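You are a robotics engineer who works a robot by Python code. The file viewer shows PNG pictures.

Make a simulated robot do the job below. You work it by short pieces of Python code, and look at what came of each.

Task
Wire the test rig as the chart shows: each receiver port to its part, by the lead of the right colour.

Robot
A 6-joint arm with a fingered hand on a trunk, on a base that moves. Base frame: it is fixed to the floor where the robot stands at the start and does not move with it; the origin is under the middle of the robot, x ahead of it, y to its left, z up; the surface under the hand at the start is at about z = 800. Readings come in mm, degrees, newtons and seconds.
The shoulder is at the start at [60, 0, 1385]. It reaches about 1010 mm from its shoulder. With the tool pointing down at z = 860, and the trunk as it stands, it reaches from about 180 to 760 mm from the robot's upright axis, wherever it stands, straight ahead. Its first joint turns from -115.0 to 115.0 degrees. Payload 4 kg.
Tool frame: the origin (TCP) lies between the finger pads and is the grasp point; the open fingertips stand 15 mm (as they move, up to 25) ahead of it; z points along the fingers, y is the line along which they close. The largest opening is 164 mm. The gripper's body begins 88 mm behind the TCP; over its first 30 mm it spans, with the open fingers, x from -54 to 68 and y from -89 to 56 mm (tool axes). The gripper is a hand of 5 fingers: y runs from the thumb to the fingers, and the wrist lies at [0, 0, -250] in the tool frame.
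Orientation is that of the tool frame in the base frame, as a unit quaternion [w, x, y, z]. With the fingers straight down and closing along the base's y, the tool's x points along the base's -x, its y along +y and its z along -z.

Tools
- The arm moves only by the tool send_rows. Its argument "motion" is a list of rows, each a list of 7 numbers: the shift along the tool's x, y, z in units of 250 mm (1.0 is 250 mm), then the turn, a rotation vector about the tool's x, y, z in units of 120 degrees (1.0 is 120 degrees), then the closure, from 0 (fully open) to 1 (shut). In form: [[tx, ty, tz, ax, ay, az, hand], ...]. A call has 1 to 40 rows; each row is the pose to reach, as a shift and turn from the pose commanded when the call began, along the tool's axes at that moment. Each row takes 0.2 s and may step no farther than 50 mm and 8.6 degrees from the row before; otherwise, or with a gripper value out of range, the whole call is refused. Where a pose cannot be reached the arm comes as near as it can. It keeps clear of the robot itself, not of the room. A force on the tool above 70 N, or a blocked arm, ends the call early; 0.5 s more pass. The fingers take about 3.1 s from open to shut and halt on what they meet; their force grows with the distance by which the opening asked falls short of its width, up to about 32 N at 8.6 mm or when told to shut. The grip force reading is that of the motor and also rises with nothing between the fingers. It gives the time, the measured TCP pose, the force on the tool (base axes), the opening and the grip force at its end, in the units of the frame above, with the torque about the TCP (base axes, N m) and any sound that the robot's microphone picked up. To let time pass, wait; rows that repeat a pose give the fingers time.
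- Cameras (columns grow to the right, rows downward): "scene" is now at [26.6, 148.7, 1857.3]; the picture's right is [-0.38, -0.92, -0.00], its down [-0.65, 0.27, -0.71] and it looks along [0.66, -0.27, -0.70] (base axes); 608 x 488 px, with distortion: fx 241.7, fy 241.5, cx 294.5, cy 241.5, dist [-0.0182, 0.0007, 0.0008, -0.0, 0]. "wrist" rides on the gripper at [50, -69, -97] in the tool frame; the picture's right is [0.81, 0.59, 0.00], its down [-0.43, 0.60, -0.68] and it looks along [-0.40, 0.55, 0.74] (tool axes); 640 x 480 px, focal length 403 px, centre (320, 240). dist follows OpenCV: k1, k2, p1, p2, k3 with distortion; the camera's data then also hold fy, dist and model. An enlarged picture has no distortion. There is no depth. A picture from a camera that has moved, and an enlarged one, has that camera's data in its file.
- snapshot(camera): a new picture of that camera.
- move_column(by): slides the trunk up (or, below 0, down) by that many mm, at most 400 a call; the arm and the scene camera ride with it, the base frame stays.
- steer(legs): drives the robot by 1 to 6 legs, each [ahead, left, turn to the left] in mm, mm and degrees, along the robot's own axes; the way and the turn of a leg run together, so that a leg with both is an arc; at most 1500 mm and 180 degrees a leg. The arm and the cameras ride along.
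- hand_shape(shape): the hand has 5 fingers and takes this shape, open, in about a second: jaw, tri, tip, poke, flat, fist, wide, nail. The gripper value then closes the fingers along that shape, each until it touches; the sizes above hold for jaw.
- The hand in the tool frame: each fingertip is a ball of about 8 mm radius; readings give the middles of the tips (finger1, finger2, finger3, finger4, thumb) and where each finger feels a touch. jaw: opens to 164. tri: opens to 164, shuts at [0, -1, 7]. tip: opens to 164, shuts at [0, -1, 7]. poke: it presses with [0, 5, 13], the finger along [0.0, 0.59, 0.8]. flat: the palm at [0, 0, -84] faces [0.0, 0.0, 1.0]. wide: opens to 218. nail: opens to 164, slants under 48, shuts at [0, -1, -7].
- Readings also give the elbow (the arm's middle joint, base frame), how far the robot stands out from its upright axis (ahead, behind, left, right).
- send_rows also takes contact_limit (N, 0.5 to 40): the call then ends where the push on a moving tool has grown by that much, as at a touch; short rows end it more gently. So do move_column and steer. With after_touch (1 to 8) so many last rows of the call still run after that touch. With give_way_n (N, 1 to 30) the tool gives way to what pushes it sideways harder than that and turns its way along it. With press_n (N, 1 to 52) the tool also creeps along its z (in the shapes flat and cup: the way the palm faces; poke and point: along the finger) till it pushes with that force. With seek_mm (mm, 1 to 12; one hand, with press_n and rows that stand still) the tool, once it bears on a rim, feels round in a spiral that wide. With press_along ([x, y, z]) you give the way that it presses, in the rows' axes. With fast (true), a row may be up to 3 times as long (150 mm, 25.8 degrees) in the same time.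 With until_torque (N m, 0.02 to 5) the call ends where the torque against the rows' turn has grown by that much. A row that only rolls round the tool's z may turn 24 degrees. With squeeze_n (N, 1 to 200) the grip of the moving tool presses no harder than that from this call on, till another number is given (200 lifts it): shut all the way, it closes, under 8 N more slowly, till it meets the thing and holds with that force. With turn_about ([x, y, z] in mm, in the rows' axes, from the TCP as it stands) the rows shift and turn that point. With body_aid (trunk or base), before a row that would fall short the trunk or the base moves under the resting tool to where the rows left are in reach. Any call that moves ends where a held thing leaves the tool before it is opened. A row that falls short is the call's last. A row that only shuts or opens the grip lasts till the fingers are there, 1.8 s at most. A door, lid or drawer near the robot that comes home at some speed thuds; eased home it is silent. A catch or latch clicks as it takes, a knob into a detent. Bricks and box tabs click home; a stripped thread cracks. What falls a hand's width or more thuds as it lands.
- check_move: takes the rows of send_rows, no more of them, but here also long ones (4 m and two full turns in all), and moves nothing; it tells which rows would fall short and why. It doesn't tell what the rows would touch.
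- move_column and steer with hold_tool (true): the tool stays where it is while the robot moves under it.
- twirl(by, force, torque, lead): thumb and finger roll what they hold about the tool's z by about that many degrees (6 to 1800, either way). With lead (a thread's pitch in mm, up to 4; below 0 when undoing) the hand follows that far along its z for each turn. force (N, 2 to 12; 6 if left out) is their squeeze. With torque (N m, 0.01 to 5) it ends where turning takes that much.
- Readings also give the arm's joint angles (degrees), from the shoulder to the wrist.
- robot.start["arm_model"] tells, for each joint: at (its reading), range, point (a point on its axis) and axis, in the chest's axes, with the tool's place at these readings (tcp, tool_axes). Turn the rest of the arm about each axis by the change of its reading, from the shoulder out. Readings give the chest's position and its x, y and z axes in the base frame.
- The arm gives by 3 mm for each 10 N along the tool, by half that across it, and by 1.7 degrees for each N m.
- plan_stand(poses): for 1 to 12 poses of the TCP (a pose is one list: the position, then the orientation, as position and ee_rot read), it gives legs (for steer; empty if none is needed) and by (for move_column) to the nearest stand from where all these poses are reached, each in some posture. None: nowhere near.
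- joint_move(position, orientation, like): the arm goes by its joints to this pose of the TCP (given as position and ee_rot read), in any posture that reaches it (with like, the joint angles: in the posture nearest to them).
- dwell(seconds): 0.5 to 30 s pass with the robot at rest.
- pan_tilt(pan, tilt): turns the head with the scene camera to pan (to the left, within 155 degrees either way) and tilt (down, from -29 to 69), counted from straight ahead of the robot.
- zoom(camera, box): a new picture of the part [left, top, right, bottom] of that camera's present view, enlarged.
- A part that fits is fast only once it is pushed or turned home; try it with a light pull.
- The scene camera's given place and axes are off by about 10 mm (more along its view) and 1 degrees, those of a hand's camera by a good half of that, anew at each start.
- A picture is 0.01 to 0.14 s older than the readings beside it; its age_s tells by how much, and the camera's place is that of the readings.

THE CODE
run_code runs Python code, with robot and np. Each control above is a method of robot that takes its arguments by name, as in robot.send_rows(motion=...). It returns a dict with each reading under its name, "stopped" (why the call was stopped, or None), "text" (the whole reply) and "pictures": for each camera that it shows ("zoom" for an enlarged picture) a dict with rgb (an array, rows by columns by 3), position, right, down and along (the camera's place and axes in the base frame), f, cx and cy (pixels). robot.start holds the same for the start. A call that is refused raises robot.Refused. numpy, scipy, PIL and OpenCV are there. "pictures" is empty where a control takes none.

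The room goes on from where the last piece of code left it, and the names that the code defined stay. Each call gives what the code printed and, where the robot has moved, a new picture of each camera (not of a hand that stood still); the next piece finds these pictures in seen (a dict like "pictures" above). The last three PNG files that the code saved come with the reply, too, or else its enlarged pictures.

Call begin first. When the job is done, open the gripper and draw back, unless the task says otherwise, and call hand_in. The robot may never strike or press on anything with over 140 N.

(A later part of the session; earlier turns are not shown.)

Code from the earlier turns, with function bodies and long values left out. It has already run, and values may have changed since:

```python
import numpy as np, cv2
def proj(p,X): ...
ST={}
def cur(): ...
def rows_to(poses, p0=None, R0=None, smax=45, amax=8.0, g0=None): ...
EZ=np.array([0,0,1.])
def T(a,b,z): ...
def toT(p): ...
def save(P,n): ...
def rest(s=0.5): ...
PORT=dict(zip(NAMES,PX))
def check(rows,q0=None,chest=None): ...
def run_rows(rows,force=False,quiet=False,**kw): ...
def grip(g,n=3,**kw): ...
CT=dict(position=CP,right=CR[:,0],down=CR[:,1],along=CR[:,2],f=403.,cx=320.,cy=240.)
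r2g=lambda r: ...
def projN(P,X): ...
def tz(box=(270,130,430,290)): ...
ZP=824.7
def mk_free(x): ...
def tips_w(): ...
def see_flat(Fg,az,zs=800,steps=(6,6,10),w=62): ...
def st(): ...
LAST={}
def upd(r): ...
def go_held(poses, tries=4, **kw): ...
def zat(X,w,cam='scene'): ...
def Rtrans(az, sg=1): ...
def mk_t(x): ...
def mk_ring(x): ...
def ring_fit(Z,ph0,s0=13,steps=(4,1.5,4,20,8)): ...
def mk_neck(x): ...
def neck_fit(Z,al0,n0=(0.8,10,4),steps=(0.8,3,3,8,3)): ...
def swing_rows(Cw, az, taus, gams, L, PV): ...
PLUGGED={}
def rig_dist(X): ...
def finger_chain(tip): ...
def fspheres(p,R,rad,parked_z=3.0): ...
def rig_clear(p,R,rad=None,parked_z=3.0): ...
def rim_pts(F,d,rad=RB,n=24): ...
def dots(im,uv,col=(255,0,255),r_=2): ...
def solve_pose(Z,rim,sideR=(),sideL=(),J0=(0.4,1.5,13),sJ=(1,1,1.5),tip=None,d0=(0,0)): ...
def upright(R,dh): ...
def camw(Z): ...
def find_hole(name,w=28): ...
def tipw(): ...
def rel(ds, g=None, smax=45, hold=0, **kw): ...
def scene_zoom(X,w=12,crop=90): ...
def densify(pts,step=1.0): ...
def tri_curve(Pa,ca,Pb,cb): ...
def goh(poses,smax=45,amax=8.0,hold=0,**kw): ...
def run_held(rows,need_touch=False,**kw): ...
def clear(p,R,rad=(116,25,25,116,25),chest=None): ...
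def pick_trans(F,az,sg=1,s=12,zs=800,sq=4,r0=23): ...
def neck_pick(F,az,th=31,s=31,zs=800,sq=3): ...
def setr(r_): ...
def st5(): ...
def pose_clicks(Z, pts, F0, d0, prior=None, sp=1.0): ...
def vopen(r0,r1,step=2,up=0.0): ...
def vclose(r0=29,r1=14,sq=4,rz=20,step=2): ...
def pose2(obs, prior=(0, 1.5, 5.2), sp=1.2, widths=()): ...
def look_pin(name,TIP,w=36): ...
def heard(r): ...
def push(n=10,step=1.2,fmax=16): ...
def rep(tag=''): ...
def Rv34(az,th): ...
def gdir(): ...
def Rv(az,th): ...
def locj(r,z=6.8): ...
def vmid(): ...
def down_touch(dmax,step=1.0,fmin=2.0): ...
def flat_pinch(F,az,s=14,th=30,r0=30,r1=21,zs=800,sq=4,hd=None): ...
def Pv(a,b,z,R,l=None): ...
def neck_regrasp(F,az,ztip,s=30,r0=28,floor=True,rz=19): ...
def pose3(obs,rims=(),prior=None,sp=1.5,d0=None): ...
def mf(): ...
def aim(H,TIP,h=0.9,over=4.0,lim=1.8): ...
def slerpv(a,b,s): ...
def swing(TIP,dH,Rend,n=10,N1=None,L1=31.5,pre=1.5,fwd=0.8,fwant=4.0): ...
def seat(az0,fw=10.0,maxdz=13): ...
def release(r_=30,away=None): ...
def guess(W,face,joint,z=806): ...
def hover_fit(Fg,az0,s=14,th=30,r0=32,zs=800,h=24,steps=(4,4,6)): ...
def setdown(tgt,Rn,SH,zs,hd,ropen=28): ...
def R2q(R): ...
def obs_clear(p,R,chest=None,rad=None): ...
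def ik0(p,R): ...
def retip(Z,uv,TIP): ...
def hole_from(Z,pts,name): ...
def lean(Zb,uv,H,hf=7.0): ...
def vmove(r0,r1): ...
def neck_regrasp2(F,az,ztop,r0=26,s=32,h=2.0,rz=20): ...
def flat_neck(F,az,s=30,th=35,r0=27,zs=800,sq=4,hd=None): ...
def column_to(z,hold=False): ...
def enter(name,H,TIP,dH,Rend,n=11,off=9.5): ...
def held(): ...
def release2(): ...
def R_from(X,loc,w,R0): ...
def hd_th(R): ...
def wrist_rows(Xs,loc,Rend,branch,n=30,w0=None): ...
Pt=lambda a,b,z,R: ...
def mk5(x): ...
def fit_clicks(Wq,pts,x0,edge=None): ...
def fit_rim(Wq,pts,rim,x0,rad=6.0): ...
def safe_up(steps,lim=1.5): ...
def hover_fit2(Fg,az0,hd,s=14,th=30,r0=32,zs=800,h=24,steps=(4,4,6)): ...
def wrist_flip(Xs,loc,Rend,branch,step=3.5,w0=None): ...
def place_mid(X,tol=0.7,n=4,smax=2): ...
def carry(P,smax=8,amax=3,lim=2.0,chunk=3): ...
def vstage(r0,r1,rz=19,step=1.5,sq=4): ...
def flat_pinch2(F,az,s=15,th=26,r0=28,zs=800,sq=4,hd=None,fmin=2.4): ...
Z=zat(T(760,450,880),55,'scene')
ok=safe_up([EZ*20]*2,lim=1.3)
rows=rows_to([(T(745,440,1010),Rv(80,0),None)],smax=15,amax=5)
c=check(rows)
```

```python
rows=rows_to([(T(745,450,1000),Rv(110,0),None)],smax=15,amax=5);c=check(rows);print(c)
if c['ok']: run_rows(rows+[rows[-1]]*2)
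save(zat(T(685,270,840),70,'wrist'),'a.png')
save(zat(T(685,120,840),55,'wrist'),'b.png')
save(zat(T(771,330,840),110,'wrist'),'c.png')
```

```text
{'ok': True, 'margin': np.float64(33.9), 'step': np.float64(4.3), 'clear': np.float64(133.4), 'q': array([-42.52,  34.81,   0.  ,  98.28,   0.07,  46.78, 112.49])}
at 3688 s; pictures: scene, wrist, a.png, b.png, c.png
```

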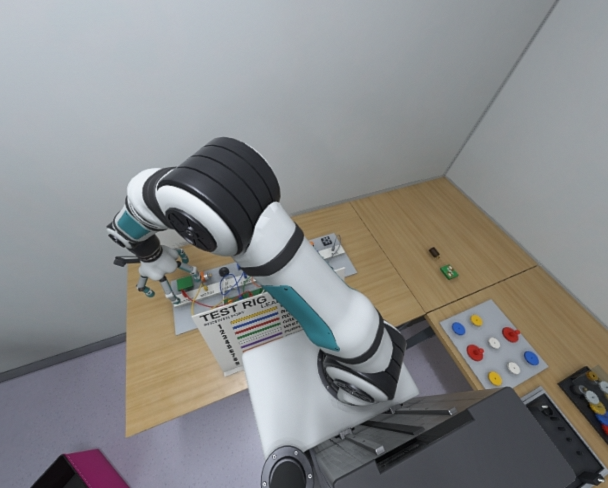

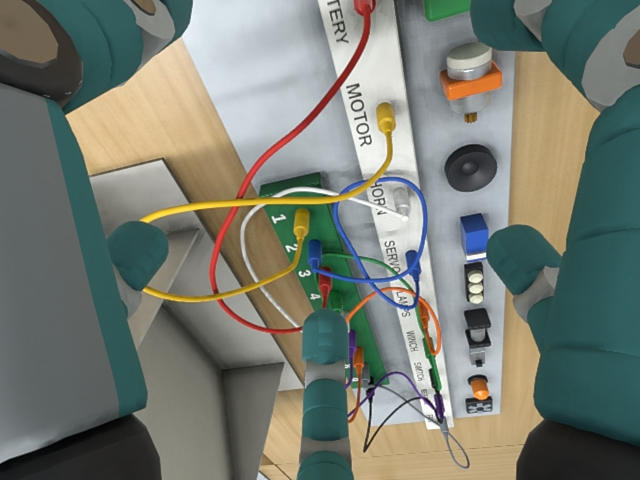

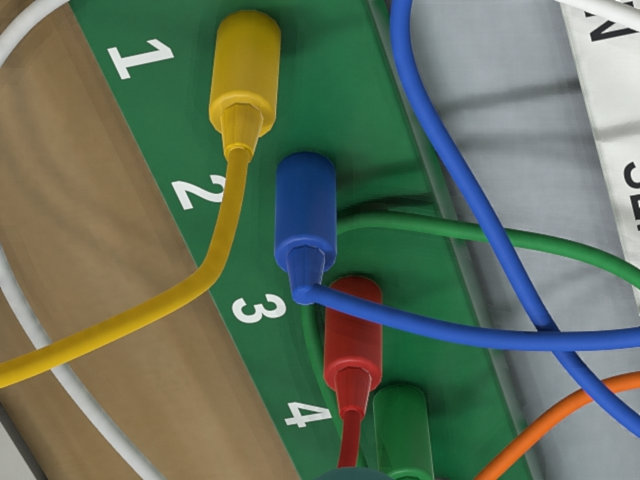

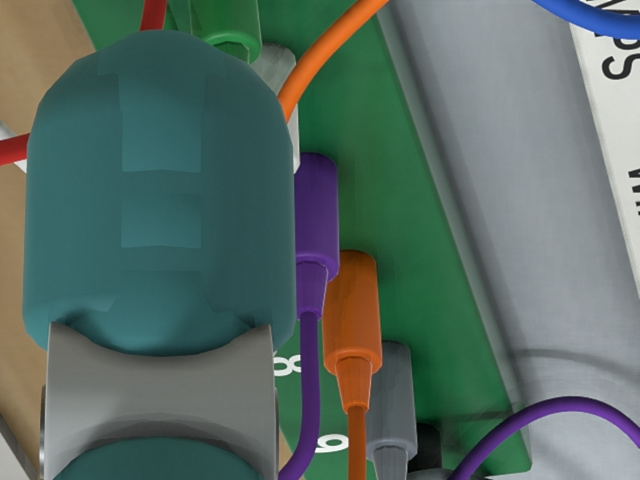

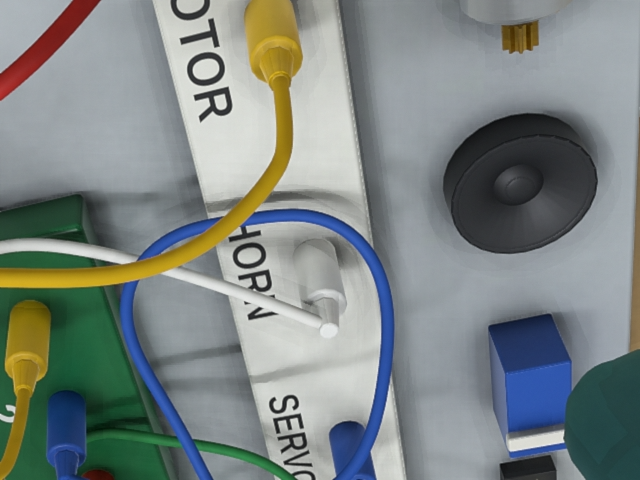

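```python
for pos,hd_,th_ in [((790,420,1030),112,0),((800,350,1100),112,0),((800,300,1160),112,0),((790,200,1200),112,0),((790,150,1200),112,15),((820,250,1150),130,10)]:
    rows=rows_to([(T(*pos),Rv(hd_,th_),None)],smax=15,amax=5);print(pos,check(rows))
print(ST['chest position'],LAST['text'])
```

```text
(790, 420, 1030) {'ok': True, 'margin': np.float64(29.6), 'step': np.float64(1.4), 'clear': np.float64(141.6), 'q': array([-37.23,  34.02,   0.  ,  94.44,   0.08,  51.4 , 105.2 ])}
(800, 350, 1100) {'ok': True, 'margin': np.float64(24.1), 'step': np.float64(1.2), 'clear': np.float64(135.0), 'q': array([-30.65,  23.98,   0.  ,  98.95,   0.09,  56.94,  98.62])}
(800, 300, 1160) {'ok': True, 'margin': np.float64(18.0), 'step': np.float64(1.6), 'clear': np.float64(128.5), 'q': array([-25.86,  16.48,   0.  , 100.39,   0.1 ,  63.01,  93.84])}
(790, 200, 1200) {'ok': True, 'margin': np.float64(14.6), 'step': np.float64(1.7), 'clear': np.float64(122.4), 'q': array([-15.38,   7.49,   0.  , 106.04,   0.12,  66.37,  83.35])}
(790, 150, 1200) {'ok': True, 'margin': np.float64(9.6), 'step': np.float64(2.0), 'clear': np.float64(121.8), 'q': array([ -1.79,   9.1 ,   0.  , 105.35,  14.99,  71.37,  64.25])}
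(820, 250, 1150) {'ok': True, 'margin': np.float64(14.3), 'step': np.float64(3.0), 'clear': np.float64(131.8), 'q': array([-15.47,  19.64,   0.  ,  98.12,  10.03,  66.65,  61.15])}
[284.9, -27.6, 1231.2] t: 3688.2
position: [853.9, 159.1, 1000.7]
ee_rot: [-0.002, 1.0, -0.003, -0.002]
wrist_force: [0.1, 0.7, 0.4]
mean force: [-0.19, -0.19, 0.02]
torque: [0.03, -0.01, 0.01]
finger_gap: 123.3
finger_force: 0.1
shape: jaw
fingertips: [[66.0, -21.4, 7.1], [41.8, 56.9, 6.5], [-41.2, 57.0, 5.6], [-65.8, -22.2, 6.3], [-0.8, -70.3, 7.2]]
joint angles: [-42.4, 34.6, 0.0, 98.4, 0.5, 47.1, 111.9]
elbow: [551.3, 38.3, 1500.6]
joints allow a turn about the tool's z of: [60.0, -280.0]
trunk travel left (down, up): [-759.0, 231.0]
robot x, y, heading: [282.4, -31.6, -20.7]
stands out: [549.0, 323.0, 489.0, 308.0]
chest position: [284.9, -27.6, 1231.2]
chest axes: [[0.9368, -0.3499, -0.0012], [0.3499, 0.9368, -0.0023], [0.0019, 0.0017, 1.0]]
head pan, tilt: [-20.1, 54.9]
at 3688 s; pictures: none, as the robot has not moved
```

```python
rows=rows_to([(T(800,350,1100),Rv(112,0),None),(T(800,260,1150),Rv(112,0),None)],smax=15,amax=5);c=check(rows);print(c)
if c['ok']: run_rows(rows+[rows[-1]]*2)
save(zat(T(685,160,840),95,'wrist'),'a.png')
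save(zat(T(771,90,840),90,'wrist'),'b.png')
save(zat(T(740,-70,840),70,'wrist'),'c.png')
```

```text
{'ok': True, 'margin': np.float64(20.1), 'step': np.float64(1.5), 'clear': np.float64(135.0), 'q': array([-21.73,  14.69,   0.  , 104.35,   0.11,  60.85,  89.7 ])}
at 3692 s; pictures: scene, wrist, a.png, b.png, c.png
```

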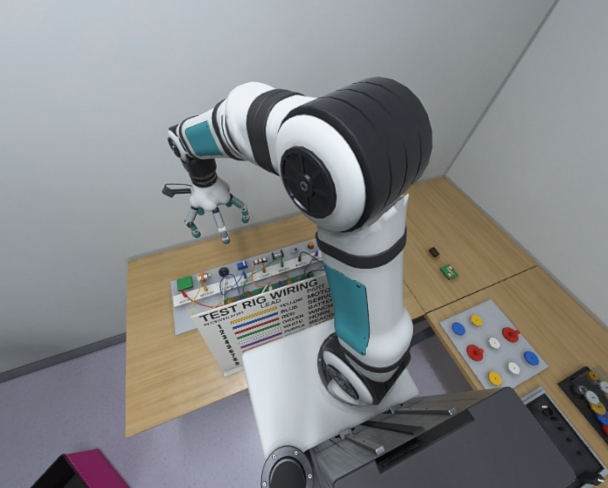

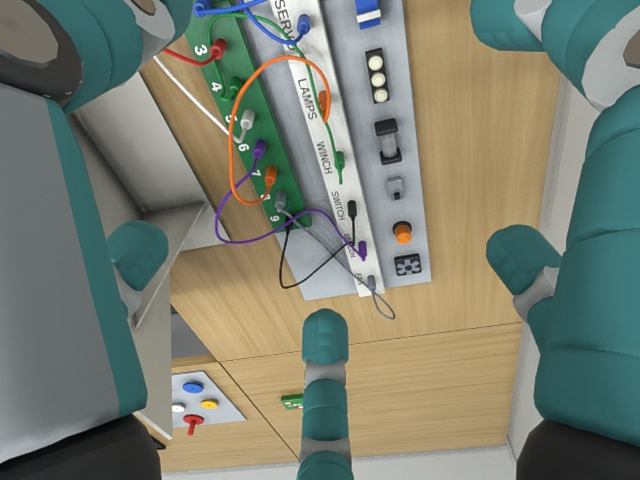

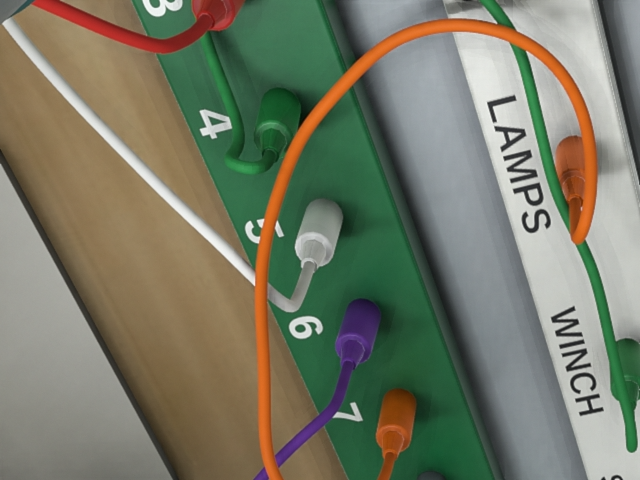

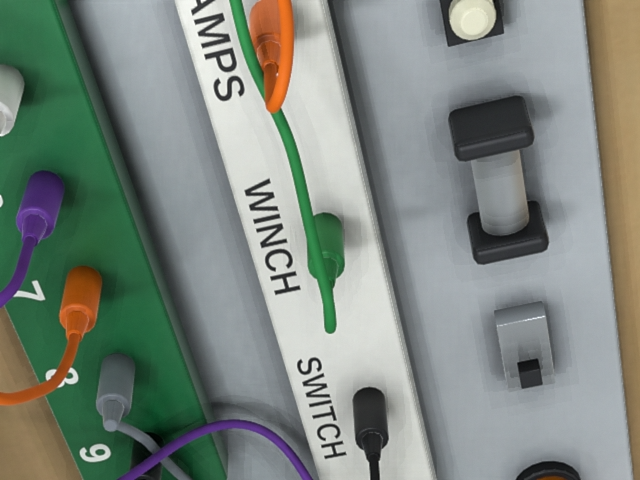

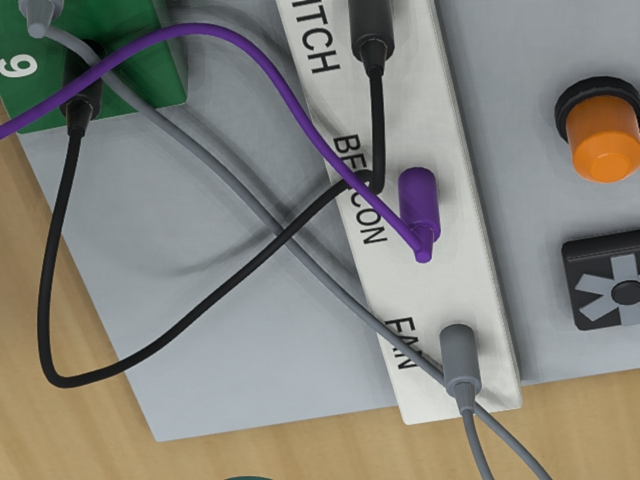

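```python
rows=rows_to([(T(760,450,1150),Rv(100,0),None),(T(620,680,1150),Rv(110,0),None)],smax=20,amax=5);c=check(rows);print(c)
if c['ok']: run_rows(rows+[rows[-1]]*2)
print(ST['joint angles'])
save(zat(T(520,190,980),85,'scene'),'a.png')
save(zat(T(740,330,840),48,'scene'),'b.png')
save(zat(T(740,0,840),42,'scene'),'c.png')
```

```text
{'ok': True, 'margin': np.float64(5.6), 'step': np.float64(3.5), 'clear': np.float64(141.7), 'q': array([-64.85,  42.75,   0.  ,  61.74,  -0.03,  75.4 , 134.87])}
[-64.9, 42.2, 0.0, 62.4, -0.4, 75.4, 134.6]
at 3698 s; pictures: scene, wrist, a.png, b.png, c.png
```

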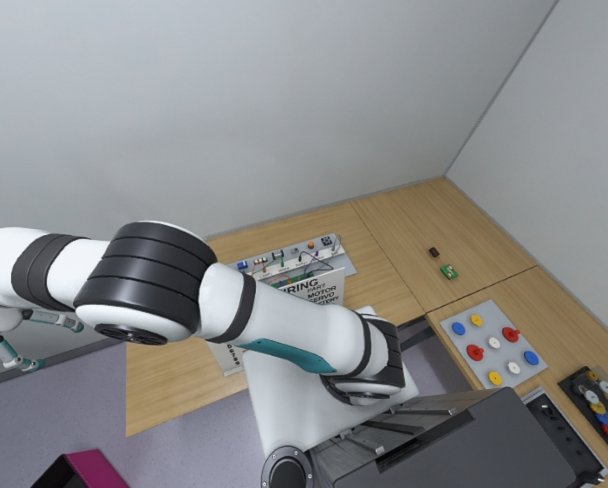

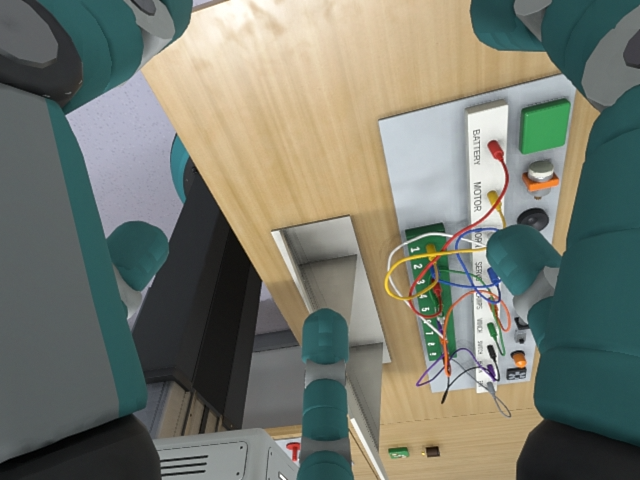

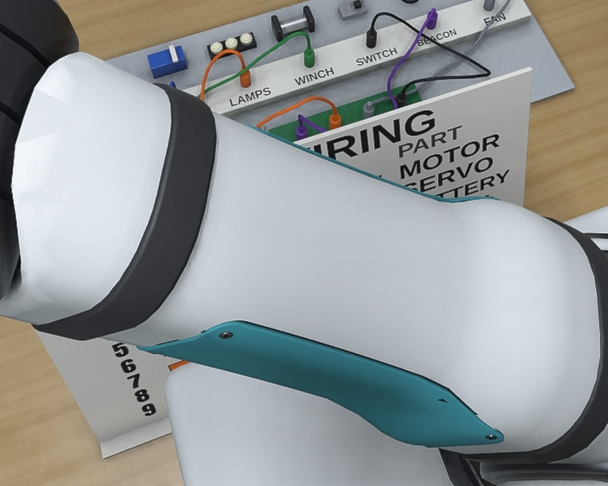

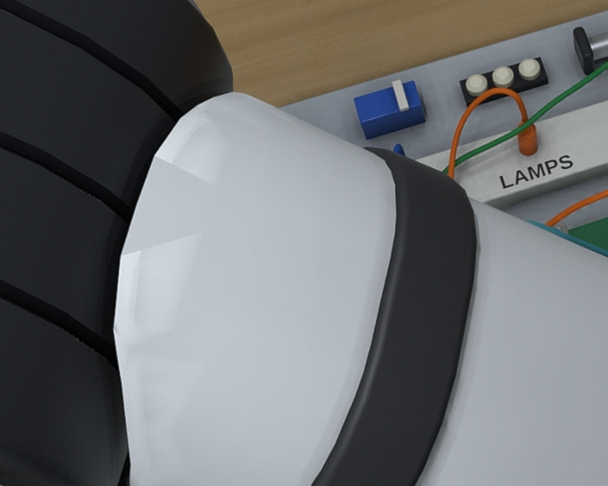

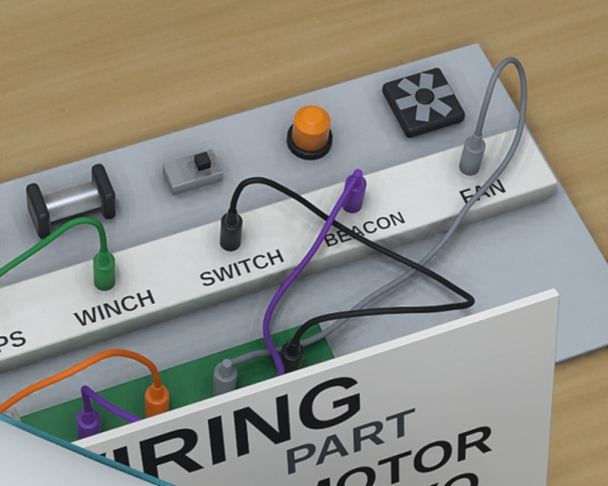

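```python
def plug_tile(name,S=None):
    P0=PORT[name].copy();P0[2]=ZP
    Wt=camw(CT);u,v=proj(Wt,P0+EZ*16);dist=np.linalg.norm(P0-Wt['position']);w=max(26*403/dist,16)
    if not(w<u<640-w and w*.75<v<480-w*.75): return None
    Z=camw(tz((u-w*1.2,v-w*.9,u+w*1.2,v+w*.9)));im=Z['rgb'].copy()
    for h,r_ in ((0,6),(24,6),(34,2.6)):
        dots(im,projN(Z,rim_pts(P0+EZ*h,EZ,r_,20)),r_=2)
    im=cv2.resize(im[:,120:520],(200,240),interpolation=cv2.INTER_AREA);cv2.putText(im,name,(4,20),0,0.7,(0,255,255),2);return im
def tiles(names,fn):
    L=[plug_tile(n) for n in names];L=[x for x in L if x is not None]
    while len(L)%5: L.append(np.zeros((240,200,3),np.uint8))
    save(np.vstack([np.hstack(L[i:i+5]) for i in range(0,len(L),5)]),fn)
import cv2
rows=rows_to([(T(760,520,1120),Rv(105,0),None),(T(800,480,1040),Rv(112,0),None)],smax=20,amax=5);c=check(rows);print(c)
if c['ok']: run_rows(rows+[rows[-1]]*2)
rest()
tiles([str(i) for i in range(1,10)],'a.png')
tiles(['BATTERY','MOTOR','HORN','SERVO','LAMPS','WINCH','SWITCH','BEACON','FAN'],'b.png')
```

```text
{'ok': True, 'margin': np.float64(7.1), 'step': np.float64(3.2), 'clear': np.float64(164.6), 'q': array([-40.88,  39.57,   0.  ,  83.31,   0.12,  56.97, 108.83])}
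at 3702 s; pictures: scene, wrist, a.png, b.png
```

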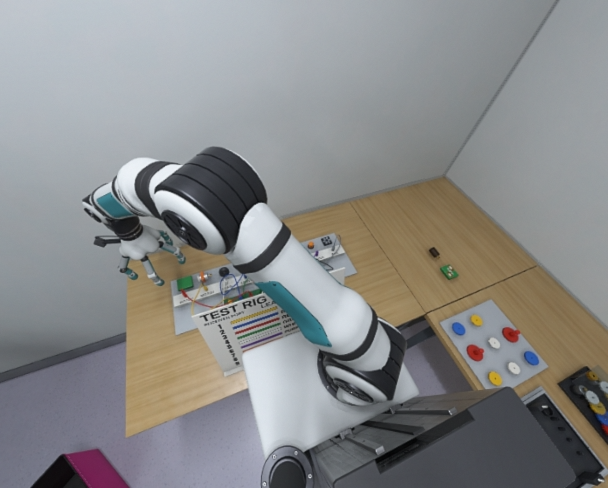

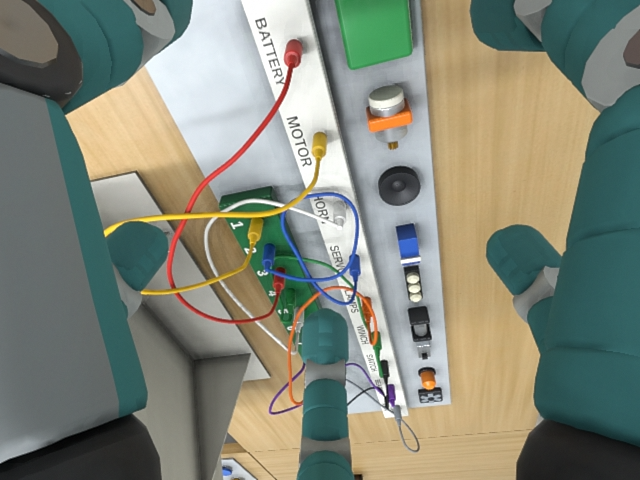

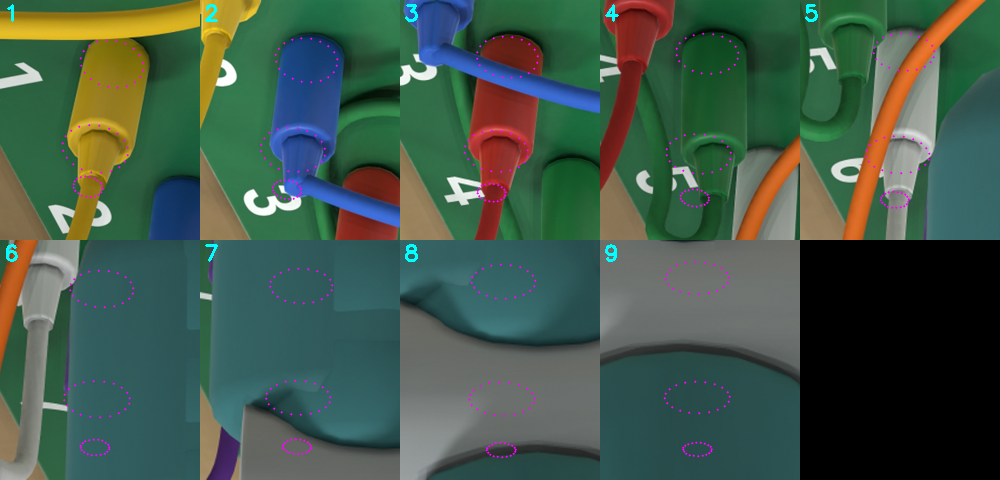

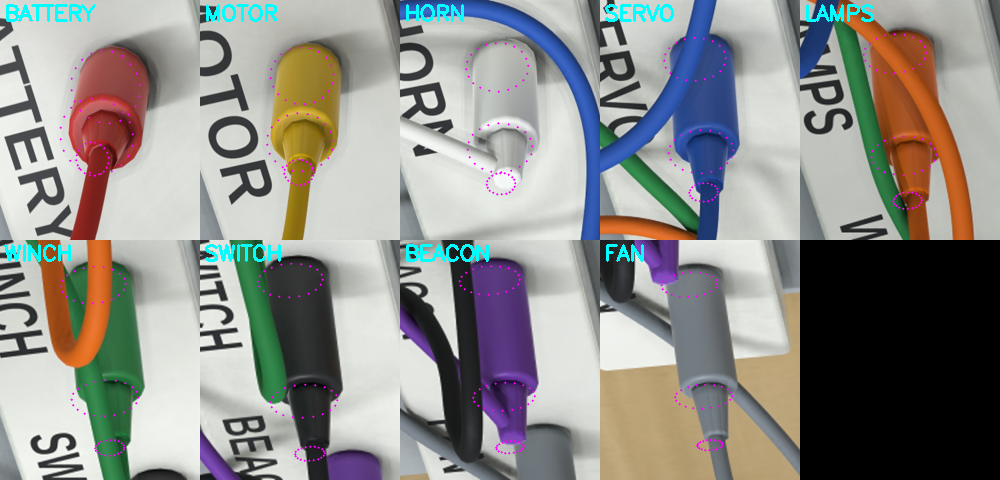

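```python
rows=rows_to([(T(810,330,1090),Rv(112,0),None)],smax=20,amax=5);c=check(rows);print(c)
if c['ok']: run_rows(rows+[rows[-1]]*2)
rest()
tiles([str(i) for i in range(5,10)],'a.png')
```

```text
{'ok': True, 'margin': np.float64(24.7), 'step': np.float64(2.4), 'clear': np.float64(154.6), 'q': array([-28.3 ,  24.72,   0.  ,  99.46,   0.1 ,  55.69,  96.26])}
at 3705 s; pictures: scene, wrist, a.png
```

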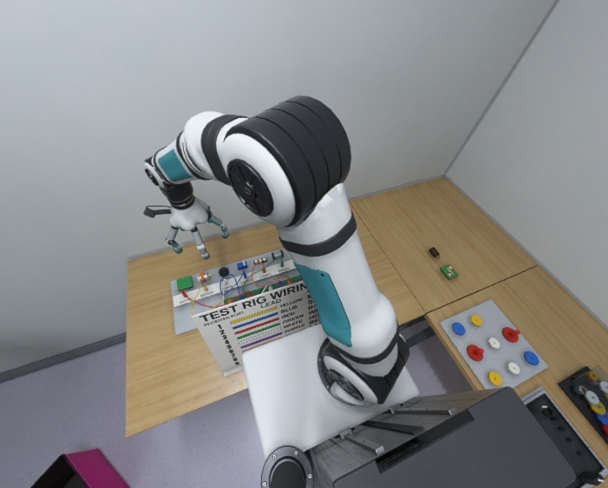

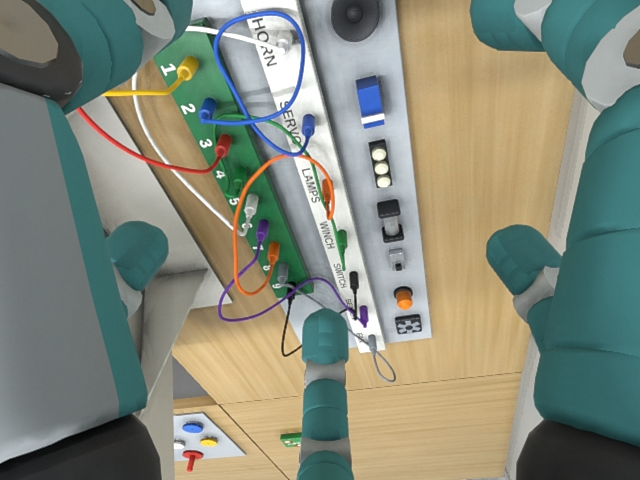

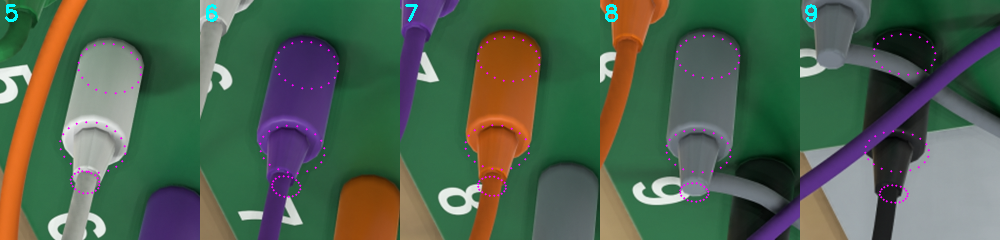

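```python
rows=rows_to([(T(760,330,1200),Rv(112,0),None)],smax=20,amax=5);c=check(rows);print(c)
if c['ok']: run_rows(rows+[rows[-1]]*2)
grip(0.0,n=4);setr(90)
r=upd(robot.move_column(by=100));print(r['stopped'],toT(cur()[0]))
r=upd(robot.steer(legs=[[-280,0,0]]));print(r['stopped'],toT(cur()[0]),toT(mf()))
save(zat(T(520,190,960),60,'scene'),'a.png')
```

```text
{'ok': True, 'margin': np.float64(13.6), 'step': np.float64(2.1), 'clear': np.float64(151.9), 'q': array([-31.01,  11.16,   0.  , 101.28,   0.05,  67.45,  99.  ])}
None [ 760.96  329.03 1299.7 ]
None [ 477.7   328.82 1301.  ] [-0.82 -0.09  0.  ]
at 3712 s; pictures: scene, wrist, a.png
```

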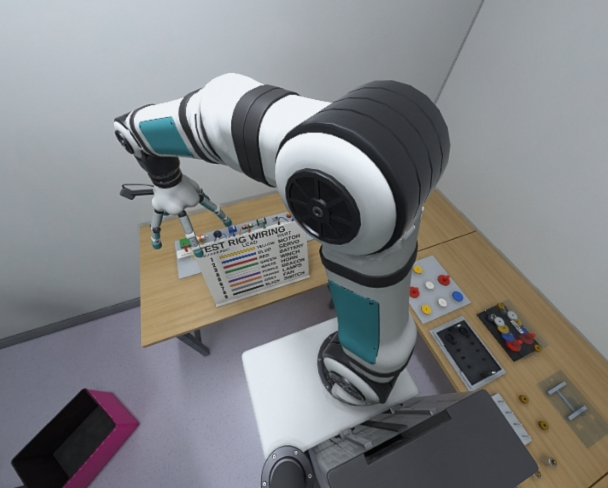

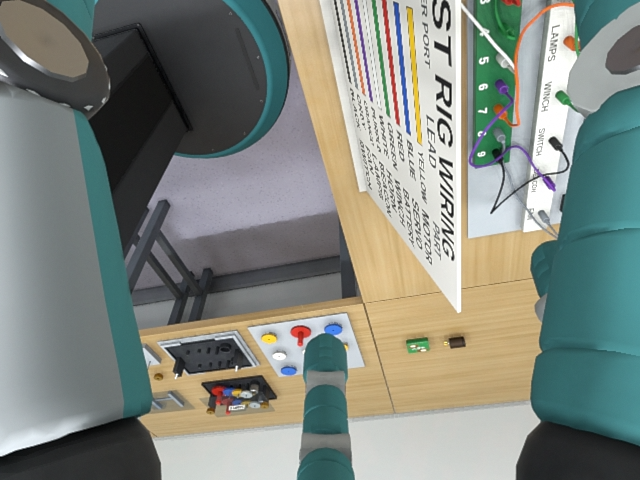

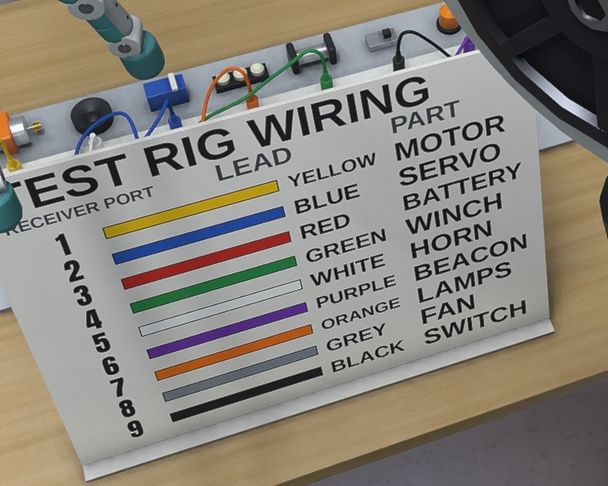

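Request:
hand_in()

```text
Handed in.
```

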